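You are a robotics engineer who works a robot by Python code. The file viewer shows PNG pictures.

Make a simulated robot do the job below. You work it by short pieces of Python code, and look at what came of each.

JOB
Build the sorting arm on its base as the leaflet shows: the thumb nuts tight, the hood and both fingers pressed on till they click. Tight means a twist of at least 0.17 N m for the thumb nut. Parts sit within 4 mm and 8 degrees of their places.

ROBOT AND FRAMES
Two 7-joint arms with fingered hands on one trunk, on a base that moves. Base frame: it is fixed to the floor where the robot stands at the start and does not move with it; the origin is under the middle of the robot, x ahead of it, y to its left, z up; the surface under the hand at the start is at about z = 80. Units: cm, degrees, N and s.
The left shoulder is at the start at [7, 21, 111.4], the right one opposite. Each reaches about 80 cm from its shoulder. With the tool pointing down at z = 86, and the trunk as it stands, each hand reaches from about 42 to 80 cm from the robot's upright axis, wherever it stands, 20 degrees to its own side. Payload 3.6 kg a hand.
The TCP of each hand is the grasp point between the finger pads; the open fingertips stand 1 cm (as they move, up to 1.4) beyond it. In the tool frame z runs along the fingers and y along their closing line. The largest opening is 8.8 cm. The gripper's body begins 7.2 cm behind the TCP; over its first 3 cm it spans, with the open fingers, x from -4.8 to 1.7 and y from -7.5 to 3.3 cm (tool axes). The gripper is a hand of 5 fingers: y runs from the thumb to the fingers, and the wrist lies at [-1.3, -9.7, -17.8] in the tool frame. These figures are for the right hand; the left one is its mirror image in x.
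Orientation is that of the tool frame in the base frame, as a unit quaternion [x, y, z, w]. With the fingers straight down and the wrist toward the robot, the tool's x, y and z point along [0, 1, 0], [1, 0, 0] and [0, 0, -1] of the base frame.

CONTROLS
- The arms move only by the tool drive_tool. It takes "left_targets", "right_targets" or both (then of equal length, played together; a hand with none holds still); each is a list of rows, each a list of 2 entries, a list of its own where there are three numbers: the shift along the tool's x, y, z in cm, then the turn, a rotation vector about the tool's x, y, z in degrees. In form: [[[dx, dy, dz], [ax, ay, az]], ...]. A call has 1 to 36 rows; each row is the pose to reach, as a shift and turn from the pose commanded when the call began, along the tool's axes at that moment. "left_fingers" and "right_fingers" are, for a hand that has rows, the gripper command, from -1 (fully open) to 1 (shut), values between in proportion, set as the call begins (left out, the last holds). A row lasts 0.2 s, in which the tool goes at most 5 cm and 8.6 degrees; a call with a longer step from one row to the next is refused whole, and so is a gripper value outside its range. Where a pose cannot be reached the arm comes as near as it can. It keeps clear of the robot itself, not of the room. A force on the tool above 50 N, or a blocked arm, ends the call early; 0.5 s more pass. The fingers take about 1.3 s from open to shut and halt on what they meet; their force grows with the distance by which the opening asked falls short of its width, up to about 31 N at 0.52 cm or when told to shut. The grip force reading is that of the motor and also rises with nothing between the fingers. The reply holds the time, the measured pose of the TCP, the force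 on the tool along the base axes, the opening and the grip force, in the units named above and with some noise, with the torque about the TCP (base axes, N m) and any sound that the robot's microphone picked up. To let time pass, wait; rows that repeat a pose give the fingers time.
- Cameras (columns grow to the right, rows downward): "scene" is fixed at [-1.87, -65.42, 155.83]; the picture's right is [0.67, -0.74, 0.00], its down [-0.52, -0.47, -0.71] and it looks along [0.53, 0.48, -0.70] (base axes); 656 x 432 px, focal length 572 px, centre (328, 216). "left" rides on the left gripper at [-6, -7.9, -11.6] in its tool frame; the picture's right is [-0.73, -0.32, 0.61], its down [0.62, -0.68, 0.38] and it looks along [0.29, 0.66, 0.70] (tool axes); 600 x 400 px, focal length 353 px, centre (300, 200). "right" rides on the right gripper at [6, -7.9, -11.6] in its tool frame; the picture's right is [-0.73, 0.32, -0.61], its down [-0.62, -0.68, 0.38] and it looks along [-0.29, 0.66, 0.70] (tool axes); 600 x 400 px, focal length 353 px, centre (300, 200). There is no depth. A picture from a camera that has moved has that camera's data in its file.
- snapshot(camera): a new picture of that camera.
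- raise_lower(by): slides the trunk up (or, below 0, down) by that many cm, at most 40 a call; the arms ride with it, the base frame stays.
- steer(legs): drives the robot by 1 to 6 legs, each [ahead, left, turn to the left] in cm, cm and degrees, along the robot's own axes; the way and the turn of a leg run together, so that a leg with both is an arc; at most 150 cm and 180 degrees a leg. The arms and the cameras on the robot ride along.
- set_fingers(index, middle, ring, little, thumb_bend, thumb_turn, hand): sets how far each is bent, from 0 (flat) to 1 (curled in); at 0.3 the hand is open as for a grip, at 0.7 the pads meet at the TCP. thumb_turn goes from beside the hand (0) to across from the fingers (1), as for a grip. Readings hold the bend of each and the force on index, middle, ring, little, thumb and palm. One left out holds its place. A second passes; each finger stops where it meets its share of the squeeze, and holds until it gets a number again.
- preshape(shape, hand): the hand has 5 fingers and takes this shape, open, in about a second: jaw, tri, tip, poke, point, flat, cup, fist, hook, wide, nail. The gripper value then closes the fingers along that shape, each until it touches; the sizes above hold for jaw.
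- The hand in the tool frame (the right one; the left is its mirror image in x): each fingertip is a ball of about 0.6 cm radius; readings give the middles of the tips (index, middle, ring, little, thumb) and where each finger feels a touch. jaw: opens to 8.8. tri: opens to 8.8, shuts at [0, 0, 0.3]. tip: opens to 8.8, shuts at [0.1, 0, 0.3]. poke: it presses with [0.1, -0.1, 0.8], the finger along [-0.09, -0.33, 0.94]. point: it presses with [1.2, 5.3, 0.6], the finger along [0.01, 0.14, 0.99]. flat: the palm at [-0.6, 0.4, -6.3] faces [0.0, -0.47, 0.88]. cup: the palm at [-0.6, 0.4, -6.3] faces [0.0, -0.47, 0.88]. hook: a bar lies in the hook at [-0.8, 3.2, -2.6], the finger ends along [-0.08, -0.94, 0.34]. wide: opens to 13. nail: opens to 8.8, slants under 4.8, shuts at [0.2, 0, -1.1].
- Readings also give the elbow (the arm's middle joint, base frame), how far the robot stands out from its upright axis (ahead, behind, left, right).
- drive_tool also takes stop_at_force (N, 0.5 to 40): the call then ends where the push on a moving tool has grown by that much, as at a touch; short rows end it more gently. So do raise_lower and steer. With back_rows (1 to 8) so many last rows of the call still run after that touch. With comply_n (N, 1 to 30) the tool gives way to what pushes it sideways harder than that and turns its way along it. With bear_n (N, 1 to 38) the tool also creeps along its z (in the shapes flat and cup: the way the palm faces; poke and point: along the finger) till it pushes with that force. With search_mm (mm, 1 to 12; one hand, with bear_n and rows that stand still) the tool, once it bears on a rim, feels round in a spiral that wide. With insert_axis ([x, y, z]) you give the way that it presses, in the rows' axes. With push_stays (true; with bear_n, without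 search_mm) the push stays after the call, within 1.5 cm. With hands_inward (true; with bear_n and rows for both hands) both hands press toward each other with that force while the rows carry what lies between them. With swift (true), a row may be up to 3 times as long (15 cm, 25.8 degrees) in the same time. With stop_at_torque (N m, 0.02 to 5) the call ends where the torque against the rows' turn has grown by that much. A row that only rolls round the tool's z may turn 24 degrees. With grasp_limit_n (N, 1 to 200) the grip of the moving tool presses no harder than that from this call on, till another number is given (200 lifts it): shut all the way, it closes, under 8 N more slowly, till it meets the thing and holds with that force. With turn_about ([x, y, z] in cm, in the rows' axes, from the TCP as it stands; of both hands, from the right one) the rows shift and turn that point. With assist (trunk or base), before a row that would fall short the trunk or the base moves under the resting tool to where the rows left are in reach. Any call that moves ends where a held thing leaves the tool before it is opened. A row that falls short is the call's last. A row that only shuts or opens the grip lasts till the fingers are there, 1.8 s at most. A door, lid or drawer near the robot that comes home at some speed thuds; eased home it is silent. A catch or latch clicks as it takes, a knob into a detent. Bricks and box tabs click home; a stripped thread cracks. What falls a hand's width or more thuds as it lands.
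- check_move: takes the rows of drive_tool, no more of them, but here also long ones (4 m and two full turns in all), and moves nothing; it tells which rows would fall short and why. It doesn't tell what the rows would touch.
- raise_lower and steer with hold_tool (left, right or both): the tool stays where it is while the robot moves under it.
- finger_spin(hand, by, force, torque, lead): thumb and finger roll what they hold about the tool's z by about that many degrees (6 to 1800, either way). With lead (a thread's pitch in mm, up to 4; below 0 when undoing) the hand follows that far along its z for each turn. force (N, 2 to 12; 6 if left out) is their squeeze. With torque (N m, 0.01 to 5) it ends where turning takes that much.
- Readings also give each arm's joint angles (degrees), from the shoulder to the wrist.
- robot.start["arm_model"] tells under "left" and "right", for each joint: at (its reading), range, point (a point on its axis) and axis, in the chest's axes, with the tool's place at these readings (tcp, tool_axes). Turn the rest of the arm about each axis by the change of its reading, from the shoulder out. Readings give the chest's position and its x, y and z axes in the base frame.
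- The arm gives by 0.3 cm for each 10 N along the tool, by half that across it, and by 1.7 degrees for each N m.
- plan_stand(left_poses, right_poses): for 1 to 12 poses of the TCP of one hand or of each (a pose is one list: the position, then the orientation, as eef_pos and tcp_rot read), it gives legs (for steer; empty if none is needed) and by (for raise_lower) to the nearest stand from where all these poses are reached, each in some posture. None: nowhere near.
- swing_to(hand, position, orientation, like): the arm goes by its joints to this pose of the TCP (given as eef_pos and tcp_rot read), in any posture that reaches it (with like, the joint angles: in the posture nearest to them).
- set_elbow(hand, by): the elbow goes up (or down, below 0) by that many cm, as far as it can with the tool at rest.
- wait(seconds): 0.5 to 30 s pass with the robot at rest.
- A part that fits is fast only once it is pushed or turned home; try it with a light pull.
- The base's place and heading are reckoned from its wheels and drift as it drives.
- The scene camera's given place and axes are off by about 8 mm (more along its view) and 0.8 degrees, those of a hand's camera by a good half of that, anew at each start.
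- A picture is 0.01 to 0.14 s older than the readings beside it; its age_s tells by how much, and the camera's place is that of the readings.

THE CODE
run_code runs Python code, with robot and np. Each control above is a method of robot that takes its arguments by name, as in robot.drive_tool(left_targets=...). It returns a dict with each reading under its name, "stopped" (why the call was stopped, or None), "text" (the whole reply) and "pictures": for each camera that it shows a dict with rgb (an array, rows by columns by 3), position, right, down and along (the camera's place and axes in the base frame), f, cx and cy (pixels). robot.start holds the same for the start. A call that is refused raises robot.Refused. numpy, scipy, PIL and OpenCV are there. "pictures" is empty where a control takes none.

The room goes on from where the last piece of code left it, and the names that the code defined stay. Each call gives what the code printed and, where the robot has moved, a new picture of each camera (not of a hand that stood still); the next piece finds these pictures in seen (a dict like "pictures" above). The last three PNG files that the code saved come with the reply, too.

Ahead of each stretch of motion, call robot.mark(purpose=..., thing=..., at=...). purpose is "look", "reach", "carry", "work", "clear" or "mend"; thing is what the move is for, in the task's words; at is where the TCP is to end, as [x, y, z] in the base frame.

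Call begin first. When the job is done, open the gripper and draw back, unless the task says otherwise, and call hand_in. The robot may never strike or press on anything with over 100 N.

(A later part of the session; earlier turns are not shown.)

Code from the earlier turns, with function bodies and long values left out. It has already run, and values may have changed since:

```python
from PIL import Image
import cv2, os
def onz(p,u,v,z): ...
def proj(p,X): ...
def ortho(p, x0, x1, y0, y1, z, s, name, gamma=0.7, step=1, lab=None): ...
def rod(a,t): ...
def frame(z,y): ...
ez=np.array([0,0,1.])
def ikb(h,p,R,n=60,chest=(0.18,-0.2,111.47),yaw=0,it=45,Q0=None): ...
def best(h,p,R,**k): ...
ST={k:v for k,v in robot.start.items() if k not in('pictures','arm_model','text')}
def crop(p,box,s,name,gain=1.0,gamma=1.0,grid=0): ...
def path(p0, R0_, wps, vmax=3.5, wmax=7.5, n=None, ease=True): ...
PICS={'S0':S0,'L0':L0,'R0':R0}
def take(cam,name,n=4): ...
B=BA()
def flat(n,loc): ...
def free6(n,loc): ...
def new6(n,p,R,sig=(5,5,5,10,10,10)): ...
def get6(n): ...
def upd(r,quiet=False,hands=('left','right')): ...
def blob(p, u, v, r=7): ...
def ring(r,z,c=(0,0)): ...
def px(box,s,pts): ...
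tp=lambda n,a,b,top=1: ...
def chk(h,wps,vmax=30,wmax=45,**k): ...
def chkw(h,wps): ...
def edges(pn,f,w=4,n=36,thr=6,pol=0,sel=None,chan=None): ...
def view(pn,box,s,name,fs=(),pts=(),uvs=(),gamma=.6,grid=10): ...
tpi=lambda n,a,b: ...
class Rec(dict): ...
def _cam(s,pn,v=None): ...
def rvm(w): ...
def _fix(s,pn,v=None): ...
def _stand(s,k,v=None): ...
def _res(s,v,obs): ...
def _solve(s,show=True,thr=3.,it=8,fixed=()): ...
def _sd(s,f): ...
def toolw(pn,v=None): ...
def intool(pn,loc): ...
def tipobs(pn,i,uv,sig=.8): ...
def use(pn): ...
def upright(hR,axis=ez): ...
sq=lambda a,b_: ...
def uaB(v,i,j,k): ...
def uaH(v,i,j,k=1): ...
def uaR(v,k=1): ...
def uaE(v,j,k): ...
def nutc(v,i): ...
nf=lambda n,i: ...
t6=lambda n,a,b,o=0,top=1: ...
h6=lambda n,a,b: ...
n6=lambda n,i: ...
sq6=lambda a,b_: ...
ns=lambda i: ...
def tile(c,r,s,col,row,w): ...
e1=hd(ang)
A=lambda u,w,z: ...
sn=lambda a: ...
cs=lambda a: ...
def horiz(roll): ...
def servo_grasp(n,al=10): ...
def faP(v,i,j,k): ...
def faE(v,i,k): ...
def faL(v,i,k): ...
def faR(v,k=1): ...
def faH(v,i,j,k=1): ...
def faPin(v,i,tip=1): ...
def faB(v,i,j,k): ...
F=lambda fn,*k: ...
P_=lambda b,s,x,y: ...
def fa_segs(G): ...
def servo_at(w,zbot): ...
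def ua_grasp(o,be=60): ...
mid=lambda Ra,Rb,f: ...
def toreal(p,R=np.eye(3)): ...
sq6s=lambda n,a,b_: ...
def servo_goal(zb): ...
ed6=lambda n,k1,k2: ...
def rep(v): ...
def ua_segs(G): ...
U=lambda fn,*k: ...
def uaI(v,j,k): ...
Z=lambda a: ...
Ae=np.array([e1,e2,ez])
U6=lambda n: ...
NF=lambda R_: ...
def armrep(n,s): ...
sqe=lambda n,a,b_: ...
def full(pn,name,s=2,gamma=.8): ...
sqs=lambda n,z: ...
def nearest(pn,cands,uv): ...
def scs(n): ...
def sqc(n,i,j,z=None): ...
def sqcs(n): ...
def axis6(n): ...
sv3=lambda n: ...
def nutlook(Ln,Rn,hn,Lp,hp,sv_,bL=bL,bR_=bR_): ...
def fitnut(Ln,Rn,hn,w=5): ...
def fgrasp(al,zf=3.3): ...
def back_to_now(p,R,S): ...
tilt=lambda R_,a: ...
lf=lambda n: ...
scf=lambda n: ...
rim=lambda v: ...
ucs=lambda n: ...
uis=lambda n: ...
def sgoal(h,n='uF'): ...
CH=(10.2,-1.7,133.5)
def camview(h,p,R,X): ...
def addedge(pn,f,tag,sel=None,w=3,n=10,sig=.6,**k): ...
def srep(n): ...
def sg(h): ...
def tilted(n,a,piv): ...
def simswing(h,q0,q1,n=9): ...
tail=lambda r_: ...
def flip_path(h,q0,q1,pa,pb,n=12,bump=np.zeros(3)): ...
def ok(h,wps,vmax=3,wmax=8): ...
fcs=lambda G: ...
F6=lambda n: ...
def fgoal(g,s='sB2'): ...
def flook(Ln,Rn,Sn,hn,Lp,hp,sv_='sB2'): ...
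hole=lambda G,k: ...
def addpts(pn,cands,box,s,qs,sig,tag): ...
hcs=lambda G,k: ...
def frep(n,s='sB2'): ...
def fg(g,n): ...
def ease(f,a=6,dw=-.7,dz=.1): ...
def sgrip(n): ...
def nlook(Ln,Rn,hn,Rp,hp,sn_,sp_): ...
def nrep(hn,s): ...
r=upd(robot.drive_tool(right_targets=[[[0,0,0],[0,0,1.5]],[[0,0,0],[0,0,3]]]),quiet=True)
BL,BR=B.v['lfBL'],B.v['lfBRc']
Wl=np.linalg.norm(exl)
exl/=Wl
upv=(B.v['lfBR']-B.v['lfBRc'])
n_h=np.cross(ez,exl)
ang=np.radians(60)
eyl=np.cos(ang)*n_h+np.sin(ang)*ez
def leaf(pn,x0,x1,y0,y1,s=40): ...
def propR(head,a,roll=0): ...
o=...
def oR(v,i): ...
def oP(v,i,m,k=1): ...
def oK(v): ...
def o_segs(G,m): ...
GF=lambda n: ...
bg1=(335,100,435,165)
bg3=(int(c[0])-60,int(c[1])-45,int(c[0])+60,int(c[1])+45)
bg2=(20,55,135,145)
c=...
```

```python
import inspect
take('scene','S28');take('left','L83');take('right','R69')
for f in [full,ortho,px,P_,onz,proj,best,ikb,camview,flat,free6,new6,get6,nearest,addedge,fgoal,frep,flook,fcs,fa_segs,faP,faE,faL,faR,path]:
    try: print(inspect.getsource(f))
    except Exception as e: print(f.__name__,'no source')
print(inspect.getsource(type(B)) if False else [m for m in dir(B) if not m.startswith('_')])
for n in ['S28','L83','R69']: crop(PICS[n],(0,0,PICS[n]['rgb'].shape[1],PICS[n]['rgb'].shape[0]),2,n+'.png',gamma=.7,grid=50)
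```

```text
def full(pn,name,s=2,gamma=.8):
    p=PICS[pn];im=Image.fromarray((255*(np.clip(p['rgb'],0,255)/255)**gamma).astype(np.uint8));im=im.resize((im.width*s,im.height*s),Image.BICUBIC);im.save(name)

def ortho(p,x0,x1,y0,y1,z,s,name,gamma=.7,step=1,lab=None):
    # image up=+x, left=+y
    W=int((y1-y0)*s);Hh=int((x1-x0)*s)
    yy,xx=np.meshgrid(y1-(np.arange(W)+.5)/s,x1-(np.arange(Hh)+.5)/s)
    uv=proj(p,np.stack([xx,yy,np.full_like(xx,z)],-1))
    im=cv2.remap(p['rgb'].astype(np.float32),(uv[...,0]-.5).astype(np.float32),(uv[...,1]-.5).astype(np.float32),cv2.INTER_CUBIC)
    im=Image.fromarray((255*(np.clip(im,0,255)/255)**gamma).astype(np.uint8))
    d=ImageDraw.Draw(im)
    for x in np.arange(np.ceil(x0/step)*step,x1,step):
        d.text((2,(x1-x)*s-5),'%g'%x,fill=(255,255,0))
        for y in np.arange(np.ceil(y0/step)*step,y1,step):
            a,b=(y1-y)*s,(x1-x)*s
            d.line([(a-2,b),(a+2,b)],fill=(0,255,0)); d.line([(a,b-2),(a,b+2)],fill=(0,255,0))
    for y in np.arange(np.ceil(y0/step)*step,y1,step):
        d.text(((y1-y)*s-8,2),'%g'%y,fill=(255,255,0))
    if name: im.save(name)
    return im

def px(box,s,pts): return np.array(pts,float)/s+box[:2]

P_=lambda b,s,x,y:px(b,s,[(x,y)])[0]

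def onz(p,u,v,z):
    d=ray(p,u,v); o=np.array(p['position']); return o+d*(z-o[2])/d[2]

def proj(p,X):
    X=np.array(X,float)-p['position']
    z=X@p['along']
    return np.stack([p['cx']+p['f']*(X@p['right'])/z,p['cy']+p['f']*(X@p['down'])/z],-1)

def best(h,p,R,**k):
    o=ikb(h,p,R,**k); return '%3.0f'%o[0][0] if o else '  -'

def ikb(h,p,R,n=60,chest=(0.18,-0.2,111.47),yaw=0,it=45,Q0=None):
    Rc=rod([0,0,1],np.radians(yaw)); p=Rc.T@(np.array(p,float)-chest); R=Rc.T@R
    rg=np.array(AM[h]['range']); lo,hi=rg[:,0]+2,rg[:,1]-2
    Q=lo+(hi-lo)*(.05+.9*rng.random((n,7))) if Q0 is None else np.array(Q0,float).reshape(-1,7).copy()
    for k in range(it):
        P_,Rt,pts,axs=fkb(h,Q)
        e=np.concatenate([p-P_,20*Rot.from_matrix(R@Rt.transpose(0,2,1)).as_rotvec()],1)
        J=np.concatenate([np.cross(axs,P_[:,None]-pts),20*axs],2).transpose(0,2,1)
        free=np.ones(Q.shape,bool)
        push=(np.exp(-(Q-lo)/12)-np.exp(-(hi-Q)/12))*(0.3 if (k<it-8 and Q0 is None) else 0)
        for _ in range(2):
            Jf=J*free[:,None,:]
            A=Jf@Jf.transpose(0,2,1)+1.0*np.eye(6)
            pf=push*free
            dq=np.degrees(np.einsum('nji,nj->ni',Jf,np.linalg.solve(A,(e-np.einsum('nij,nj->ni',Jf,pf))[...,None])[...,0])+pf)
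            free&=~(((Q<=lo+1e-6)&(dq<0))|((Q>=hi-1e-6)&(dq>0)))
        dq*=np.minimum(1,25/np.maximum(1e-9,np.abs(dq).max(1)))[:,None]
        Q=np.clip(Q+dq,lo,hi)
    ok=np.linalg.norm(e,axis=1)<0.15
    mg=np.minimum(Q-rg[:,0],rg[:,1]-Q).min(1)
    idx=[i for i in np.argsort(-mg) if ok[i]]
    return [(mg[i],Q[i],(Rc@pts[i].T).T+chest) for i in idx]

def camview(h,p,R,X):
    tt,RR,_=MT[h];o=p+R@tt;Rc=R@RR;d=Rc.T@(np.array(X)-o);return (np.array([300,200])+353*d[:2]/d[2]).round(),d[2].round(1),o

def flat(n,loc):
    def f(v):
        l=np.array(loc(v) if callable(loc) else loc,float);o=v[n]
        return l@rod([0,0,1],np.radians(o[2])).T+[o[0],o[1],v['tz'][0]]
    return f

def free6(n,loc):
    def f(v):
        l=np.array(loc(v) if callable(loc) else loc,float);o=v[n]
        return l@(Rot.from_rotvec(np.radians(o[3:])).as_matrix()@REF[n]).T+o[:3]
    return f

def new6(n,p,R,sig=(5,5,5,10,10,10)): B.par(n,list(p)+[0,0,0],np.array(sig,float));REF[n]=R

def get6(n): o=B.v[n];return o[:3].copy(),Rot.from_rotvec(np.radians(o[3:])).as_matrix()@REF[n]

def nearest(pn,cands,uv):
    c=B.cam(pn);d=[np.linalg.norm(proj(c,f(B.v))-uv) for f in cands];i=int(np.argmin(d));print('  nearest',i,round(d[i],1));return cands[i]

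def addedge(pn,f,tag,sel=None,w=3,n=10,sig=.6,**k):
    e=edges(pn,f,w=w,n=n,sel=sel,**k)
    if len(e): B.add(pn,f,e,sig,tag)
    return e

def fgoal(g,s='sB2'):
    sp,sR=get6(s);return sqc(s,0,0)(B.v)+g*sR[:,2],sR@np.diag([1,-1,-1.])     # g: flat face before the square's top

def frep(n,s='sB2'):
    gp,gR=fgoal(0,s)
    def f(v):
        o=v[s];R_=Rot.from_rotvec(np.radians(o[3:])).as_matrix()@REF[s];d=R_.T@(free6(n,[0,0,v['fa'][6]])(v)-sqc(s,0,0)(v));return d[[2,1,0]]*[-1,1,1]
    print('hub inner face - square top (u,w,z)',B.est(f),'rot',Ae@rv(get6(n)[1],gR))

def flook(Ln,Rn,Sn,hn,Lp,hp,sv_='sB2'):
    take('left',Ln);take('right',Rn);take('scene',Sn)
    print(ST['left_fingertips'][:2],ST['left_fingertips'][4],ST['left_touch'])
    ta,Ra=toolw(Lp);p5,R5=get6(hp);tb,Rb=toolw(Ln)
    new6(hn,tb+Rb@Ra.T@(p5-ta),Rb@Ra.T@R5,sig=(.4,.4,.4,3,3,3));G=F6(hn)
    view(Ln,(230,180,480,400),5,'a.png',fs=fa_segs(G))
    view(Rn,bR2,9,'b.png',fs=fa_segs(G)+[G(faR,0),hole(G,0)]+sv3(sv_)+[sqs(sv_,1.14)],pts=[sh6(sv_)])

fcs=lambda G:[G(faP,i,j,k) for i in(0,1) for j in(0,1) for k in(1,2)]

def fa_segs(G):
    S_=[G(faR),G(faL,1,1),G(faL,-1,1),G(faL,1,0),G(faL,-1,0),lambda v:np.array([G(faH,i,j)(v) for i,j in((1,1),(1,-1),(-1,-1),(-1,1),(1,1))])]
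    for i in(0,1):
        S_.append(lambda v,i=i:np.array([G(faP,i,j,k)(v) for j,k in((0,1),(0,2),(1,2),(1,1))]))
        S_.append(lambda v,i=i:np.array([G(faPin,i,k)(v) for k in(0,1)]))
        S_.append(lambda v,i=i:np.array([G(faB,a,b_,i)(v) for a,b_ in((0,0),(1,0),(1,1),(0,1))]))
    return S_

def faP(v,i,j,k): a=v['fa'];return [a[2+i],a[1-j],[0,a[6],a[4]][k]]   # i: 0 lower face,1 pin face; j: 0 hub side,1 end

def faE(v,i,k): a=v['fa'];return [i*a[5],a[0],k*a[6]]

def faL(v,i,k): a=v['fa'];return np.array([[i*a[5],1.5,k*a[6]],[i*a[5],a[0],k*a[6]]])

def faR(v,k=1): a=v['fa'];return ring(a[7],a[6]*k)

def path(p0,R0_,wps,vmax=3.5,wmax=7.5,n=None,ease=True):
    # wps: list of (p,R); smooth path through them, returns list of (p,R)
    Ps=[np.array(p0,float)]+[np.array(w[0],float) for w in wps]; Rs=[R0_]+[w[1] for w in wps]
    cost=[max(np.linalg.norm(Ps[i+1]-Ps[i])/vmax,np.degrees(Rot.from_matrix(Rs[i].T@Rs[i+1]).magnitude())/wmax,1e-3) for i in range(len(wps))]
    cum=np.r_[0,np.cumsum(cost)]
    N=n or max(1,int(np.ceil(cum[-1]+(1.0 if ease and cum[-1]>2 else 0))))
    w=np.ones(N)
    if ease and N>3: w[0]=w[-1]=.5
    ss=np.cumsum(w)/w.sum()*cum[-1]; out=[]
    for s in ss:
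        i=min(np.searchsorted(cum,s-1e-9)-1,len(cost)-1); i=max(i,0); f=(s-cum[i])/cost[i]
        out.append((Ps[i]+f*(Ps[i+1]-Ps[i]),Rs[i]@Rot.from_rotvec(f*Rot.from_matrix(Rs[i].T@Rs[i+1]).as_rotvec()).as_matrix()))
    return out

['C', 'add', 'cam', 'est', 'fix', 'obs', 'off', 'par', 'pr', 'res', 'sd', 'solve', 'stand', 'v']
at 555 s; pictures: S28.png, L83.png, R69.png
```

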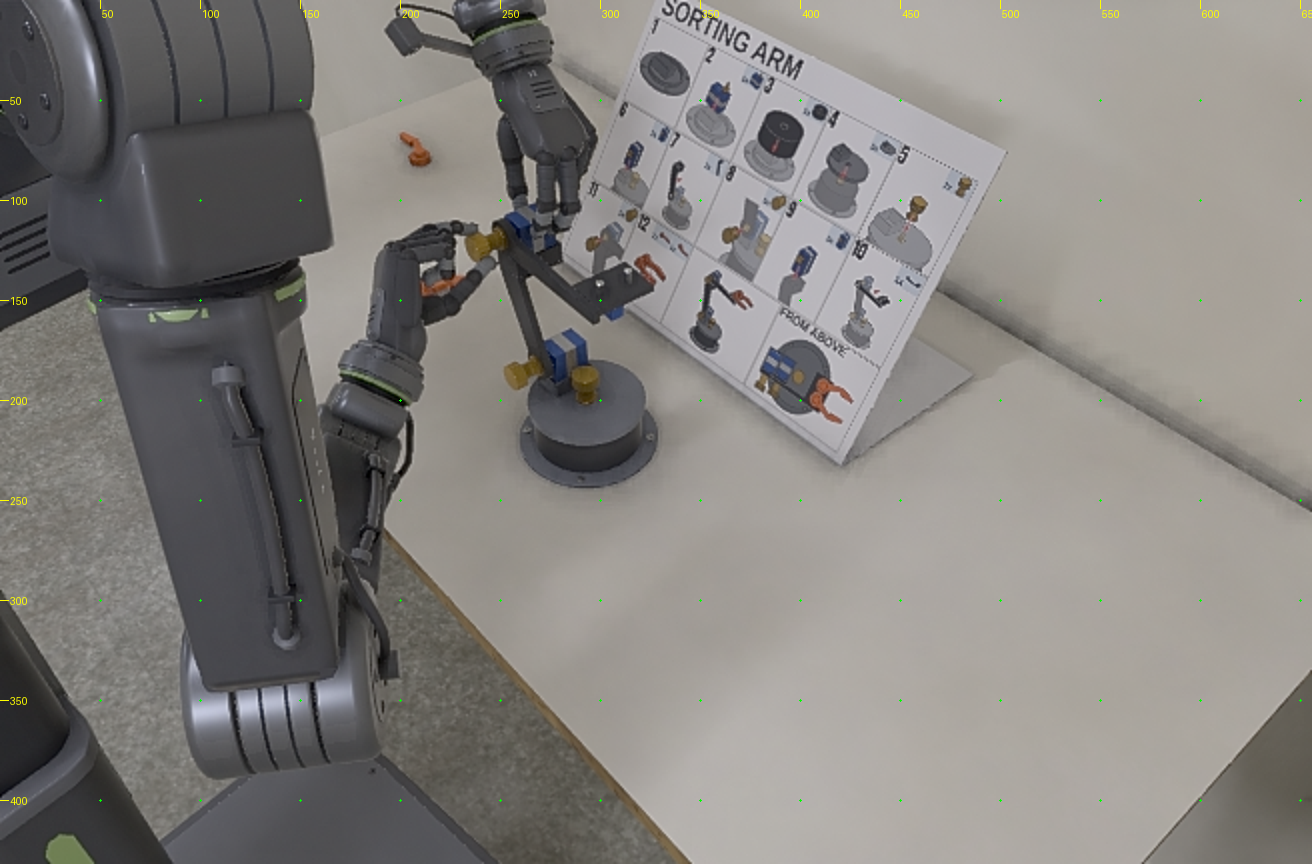

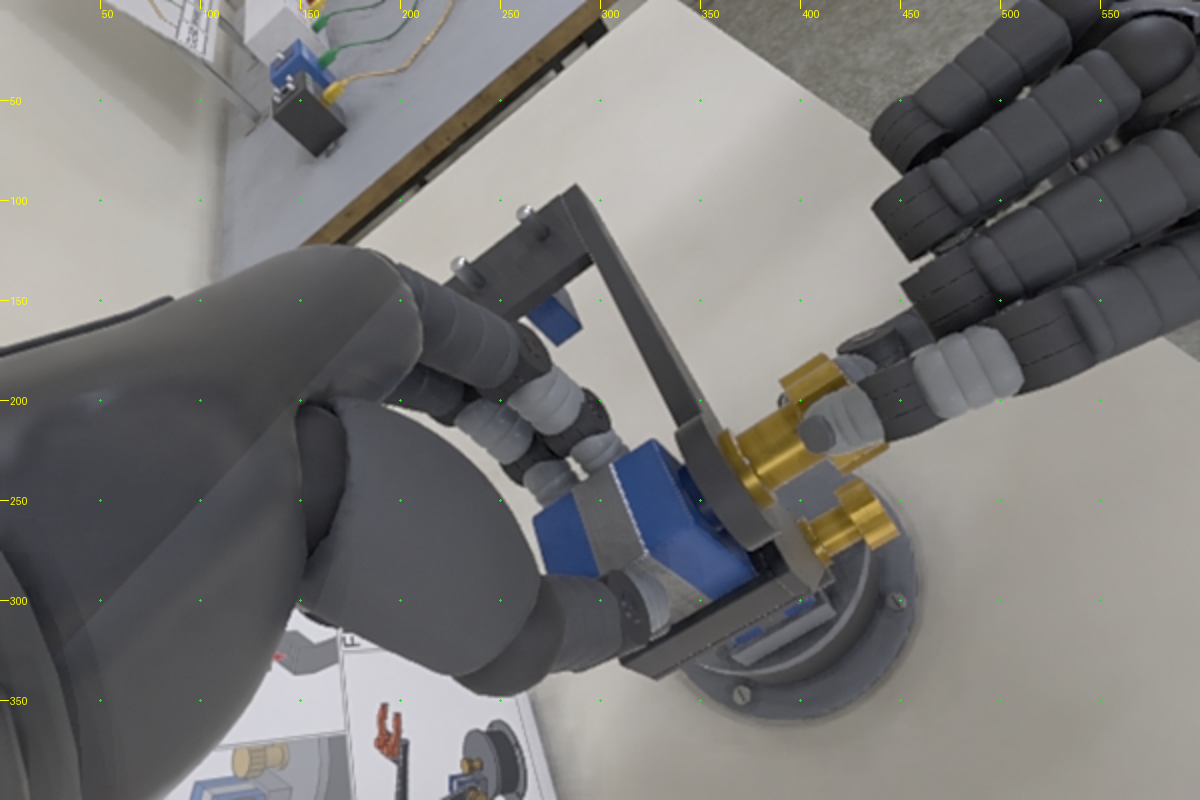

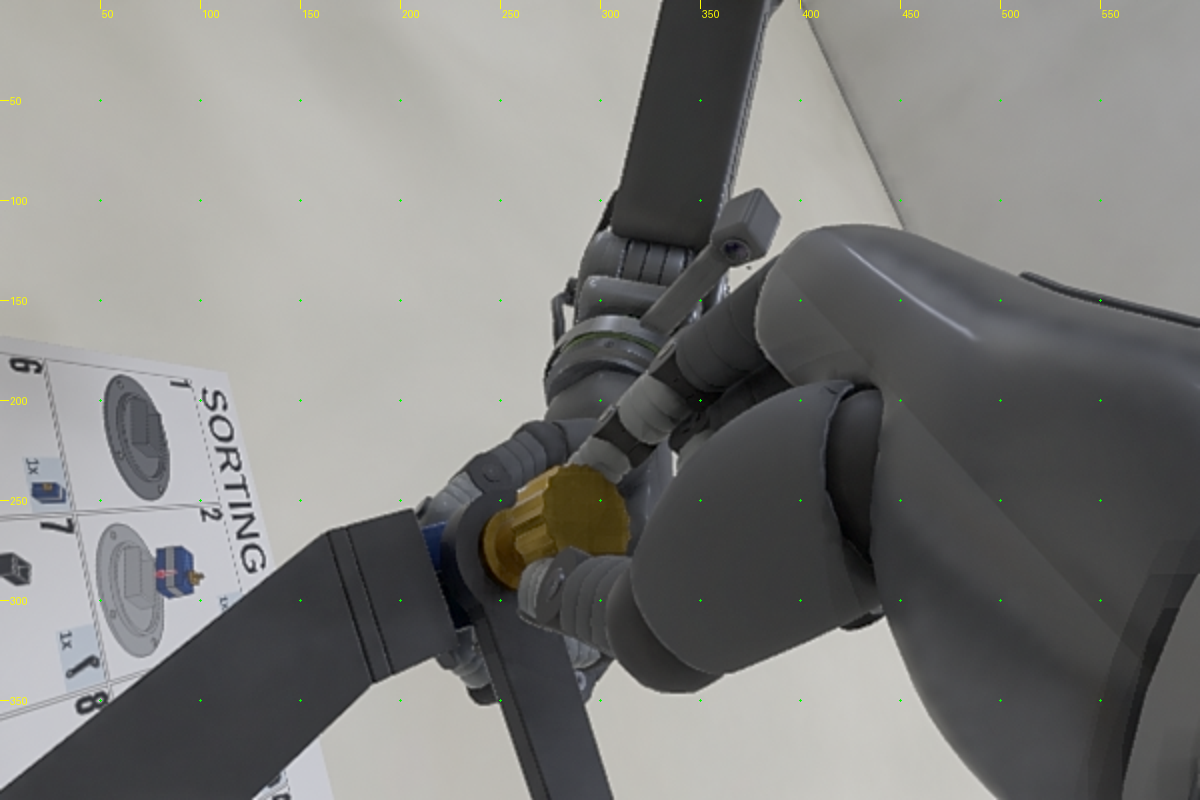

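```python
print(BL,exl,eyl)
def score(pn,x,y):
    c=B.cam(pn);X=BL+x*exl+y*eyl
    z=(X-c['position'])@c['along']
    if z<=1: return 0
    uv=proj(c,np.array([X,X+exl,X+eyl]));H_,W_=c['rgb'].shape[:2]
    if not(20<uv[0,0]<W_-20 and 20<uv[0,1]<H_-20): return 0
    if c['rgb'][int(uv[0,1])-12:int(uv[0,1])+12,int(uv[0,0])-12:int(uv[0,0])+12].mean()<110: return 0
    return np.sqrt(abs(np.cross(uv[1]-uv[0],uv[2]-uv[0])))
leaf('S28',-2,46,-2,36,s=24).save('a.png')
for nm,(x,y) in dict(p12=(13,5),fin=(22,5),top=(35,5)).items():
    l=sorted([(round(score(pn,x,y),1),pn) for pn in PICS],reverse=True)[:8];print(nm,l)
```

```text
[68.96 10.4  81.17] [-0.13 -0.99  0.  ] [ 0.5  -0.06  0.87]
Traceback (most recent call last):
  File "code188", line 12, in <module>
    l=sorted([(round(score(pn,x,y),1),pn) for pn in PICS],reverse=True)[:8];print(nm,l)
                     ~~~~~^^^^^^^^
  File "code188", line 3, in score
    c=B.cam(pn);X=BL+x*exl+y*eyl
  File "code44", line 11, in _cam
    Rs,ts=s.fix(pn,v); o=Rs@o+ts; Rc=Rs@Rc
          ~~~~~^^^^^^
  File "code44", line 19, in _fix
    Rs,ts=s.stand(p['stand'],v); return Rs@R,Rs@t+ts
                  ~^^^^^^^^^
KeyError: 'stand'
at 555 s; pictures: a.png
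```

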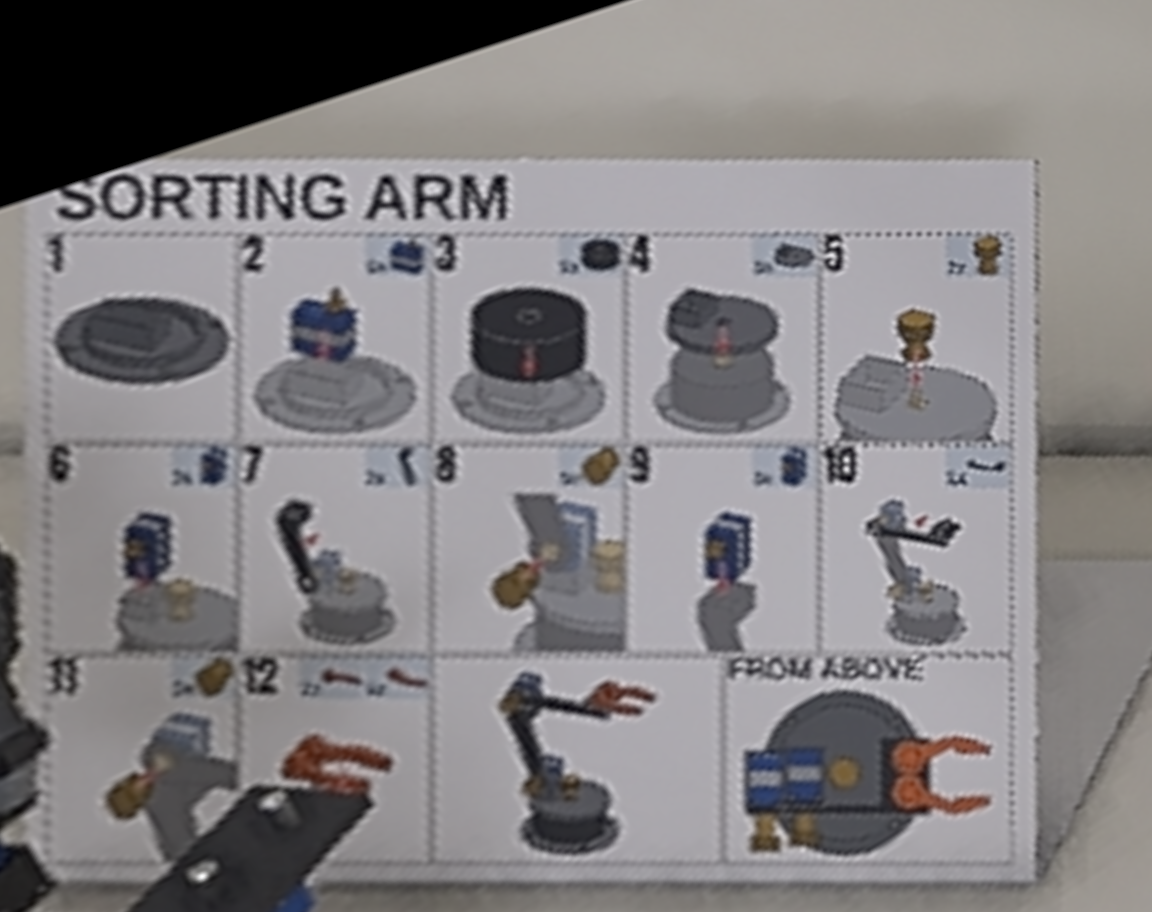

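```python
best_={}
for nm,(x,y) in dict(p12=(12,4),fin=(22,4),top=(34,4)).items():
    l=sorted([(round(score(pn,x,y),1),pn) for pn in PICS if 'stand' in PICS[pn]],reverse=True)[:10];print(nm,l);best_[nm]=l
def sheet(ims,cols,name):
    w=max(i.width for i in ims);h=max(i.height for i in ims);S=Image.new('RGB',(w*cols,h*((len(ims)+cols-1)//cols)))
    for k,i in enumerate(ims): S.paste(i,(w*(k%cols),h*(k//cols)))
    S.save(name)
sheet([leaf(pn,7,17,-1,10,s=40) for _,pn in best_['p12'][:6]],3,'a.png')
sheet([leaf(pn,27,41,-1,10,s=40) for _,pn in best_['top'][:4]],2,'b.png')
sheet([leaf(pn,16,28,-1,10,s=40) for _,pn in best_['fin'][:6]],3,'c.png')
```

```text
p12 [(np.float64(8.6), 'L10'), (np.float64(8.3), 'L24'), (np.float64(8.2), 'L28'), (np.float64(7.7), 'L67'), (np.float64(6.4), 'L0'), (np.float64(5.8), 'L55'), (np.float64(5.4), 'R50'), (np.float64(5.4), 'L61'), (np.float64(4.3), 'S9'), (np.float64(4.3), 'S4')]
fin [(np.float64(16.2), 'R20'), (np.float64(14.0), 'L9'), (np.float64(13.4), 'L8'), (np.float64(13.4), 'L7'), (np.float64(12.9), 'L6'), (np.float64(11.6), 'L30'), (np.float64(11.5), 'L34'), (np.float64(11.3), 'L35'), (np.float64(10.6), 'R23'), (np.float64(10.6), 'L53')]
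top [(0, 'S9'), (0, 'S8'), (0, 'S7'), (0, 'S6'), (0, 'S5'), (0, 'S4'), (0, 'S3'), (0, 'S28'), (0, 'S27'), (0, 'S26')]
at 555 s; pictures: a.png, b.png, c.png
```

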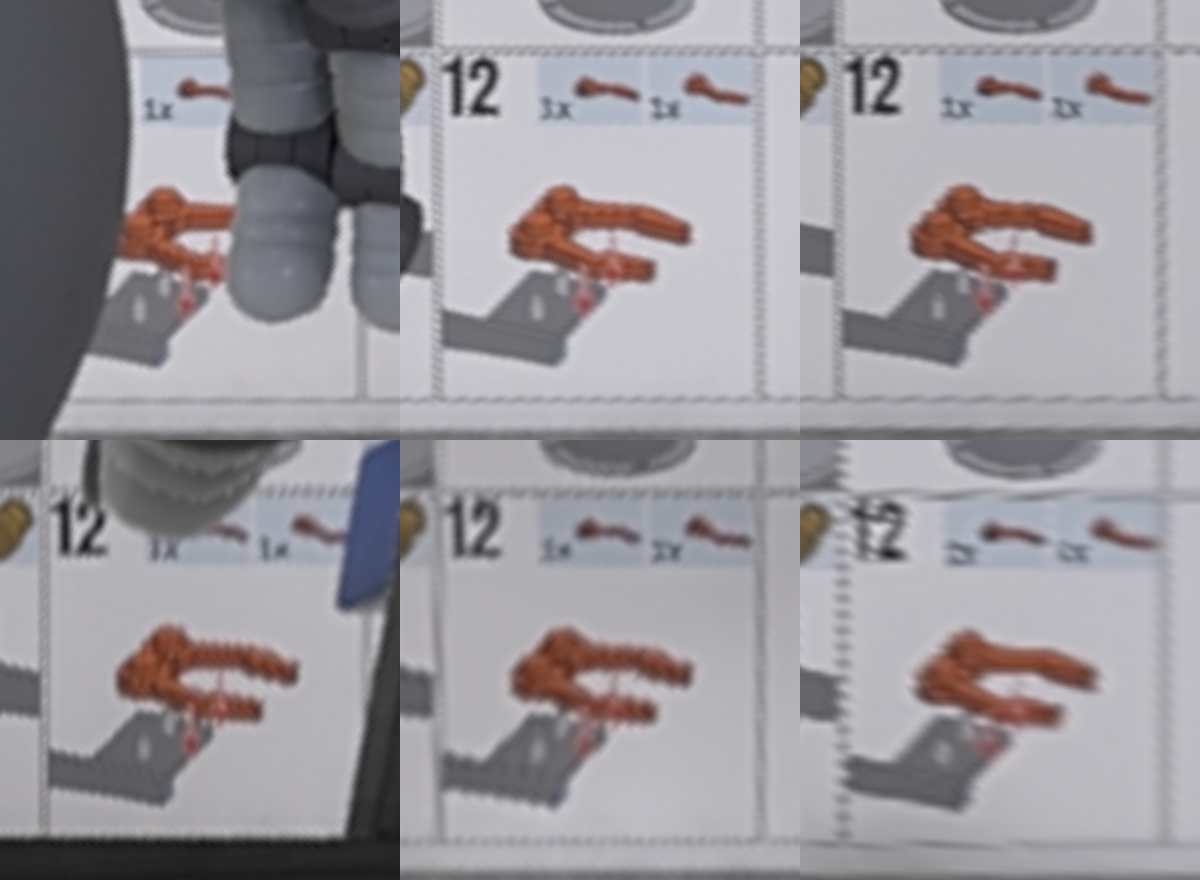

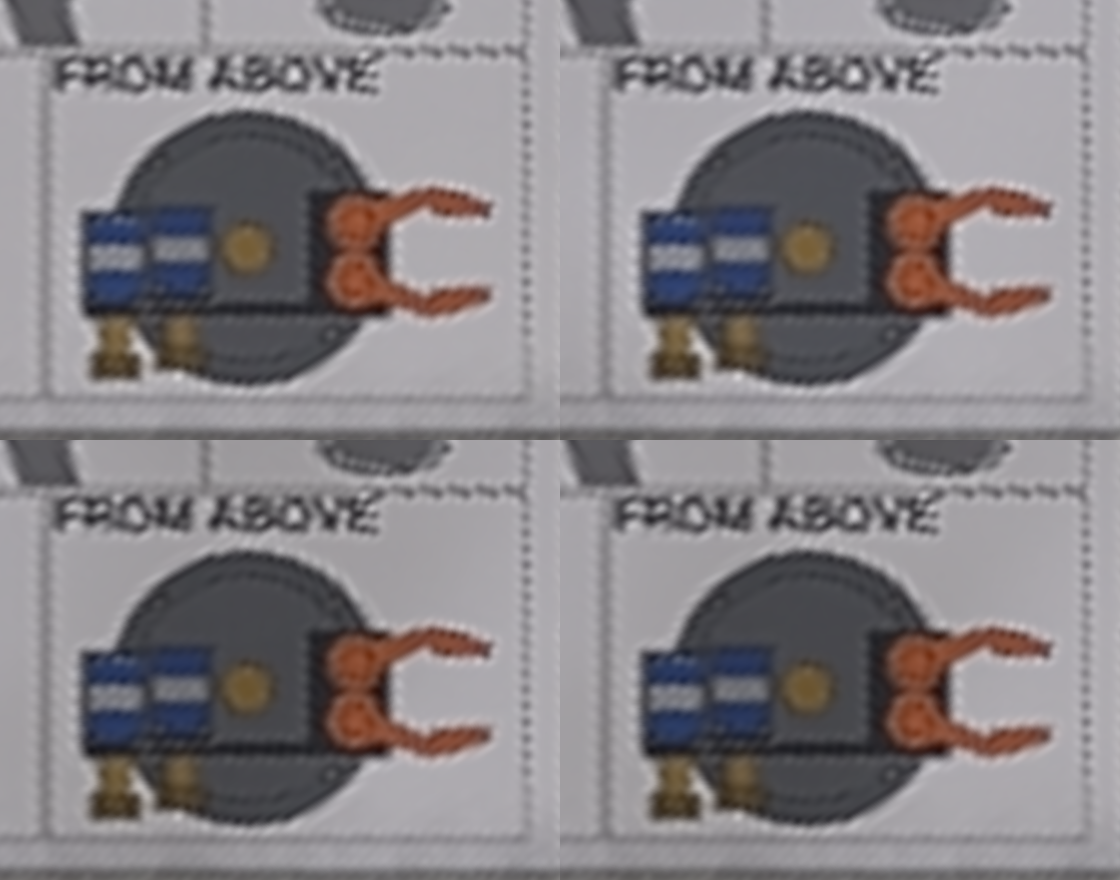

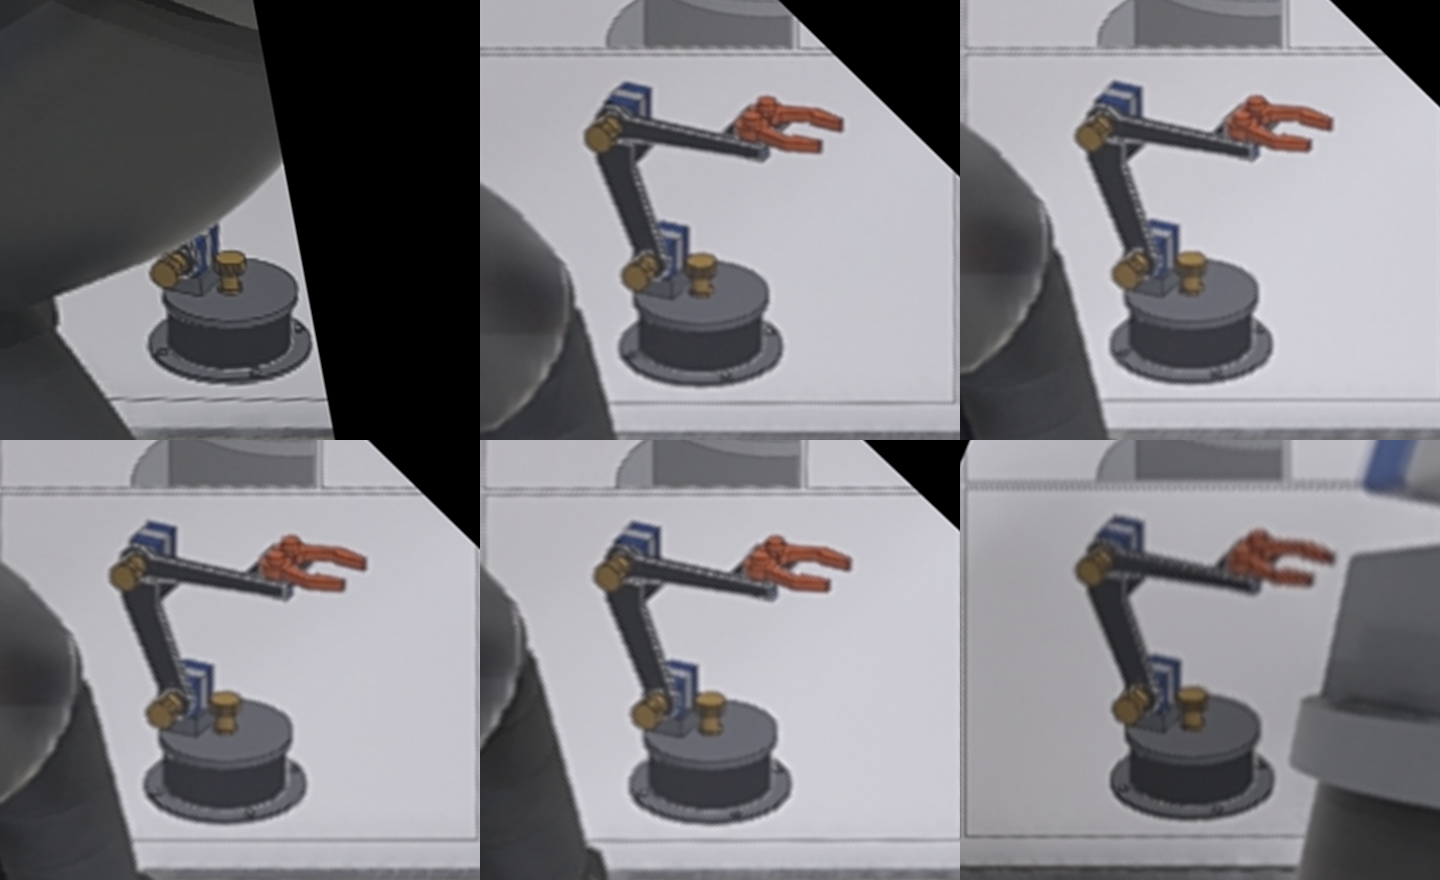

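```python
print({k:np.round(B.v[k],2).tolist() for k in('og','oa','g1','g2','fa','fp')},bg1,bg2,bg3)
def zsc(pn,X):
    c=B.cam(pn);z=(X-c['position'])@c['along']
    if z<=1: return 0
    uv=proj(c,X);H_,W_=c['rgb'].shape[:2]
    if not(5<uv[0]<W_-5 and 5<uv[1]<H_-5): return 0
    p=c['rgb'][max(0,int(uv[1])-3):int(uv[1])+4,max(0,int(uv[0])-3):int(uv[0])+4].reshape(-1,3).mean(0)
    return round(c['f']/z,1) if p[0]>1.5*p[2] else 0
for X in (np.array([54.4,17.3,81]),np.array([72,39,81.])):
    print(sorted([(zsc(pn,X),pn) for pn in PICS if 'stand' in PICS[pn]],reverse=True)[:12])
view('L55',bg1,14,'a.png',fs=o_segs(GF('g1'),1));view('L37',bg3,14,'b.png',fs=o_segs(GF('g1'),1));view('R51',bg2,14,'c.png',fs=o_segs(GF('g1'),1))
```

```text
{'og': [1.2, 1.0, 0.75, 1.75], 'oa': [3.6, 1.68, 3.55, 0.43, 6.2, 0.29, 0.9, 0.9], 'g1': [54.4, 17.3, -31.0], 'g2': [72.0, 39.0, 180.0], 'fa': [12.73, 9.02, 0.02, 0.61, 5.84, 0.57, 0.69, 1.49], 'fp': [11.22, 1.71, 4.42, 1.73]} (335, 100, 435, 165) (20, 55, 135, 145) (264, 164, 384, 254)
[(np.float64(16.9), 'L38'), (np.float64(16.8), 'L39'), (np.float64(14.5), 'L24'), (np.float64(14.1), 'L37'), (np.float64(10.9), 'L55'), (np.float64(9.5), 'R20'), (np.float64(9.0), 'L61'), (np.float64(8.8), 'R53'), (np.float64(8.8), 'R52'), (np.float64(8.8), 'R51'), (np.float64(4.8), 'S9'), (np.float64(4.8), 'S8')]
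[(np.float64(6.3), 'R54'), (np.float64(6.2), 'R20'), (np.float64(5.3), 'L0'), (np.float64(5.2), 'R53'), (np.float64(5.2), 'R52'), (np.float64(5.2), 'R51'), (np.float64(4.1), 'S9'), (np.float64(4.1), 'S8'), (np.float64(4.1), 'S7'), (np.float64(4.1), 'S6'), (np.float64(4.1), 'S5'), (np.float64(4.1), 'S4')]
at 555 s; pictures: a.png, b.png, c.png
```

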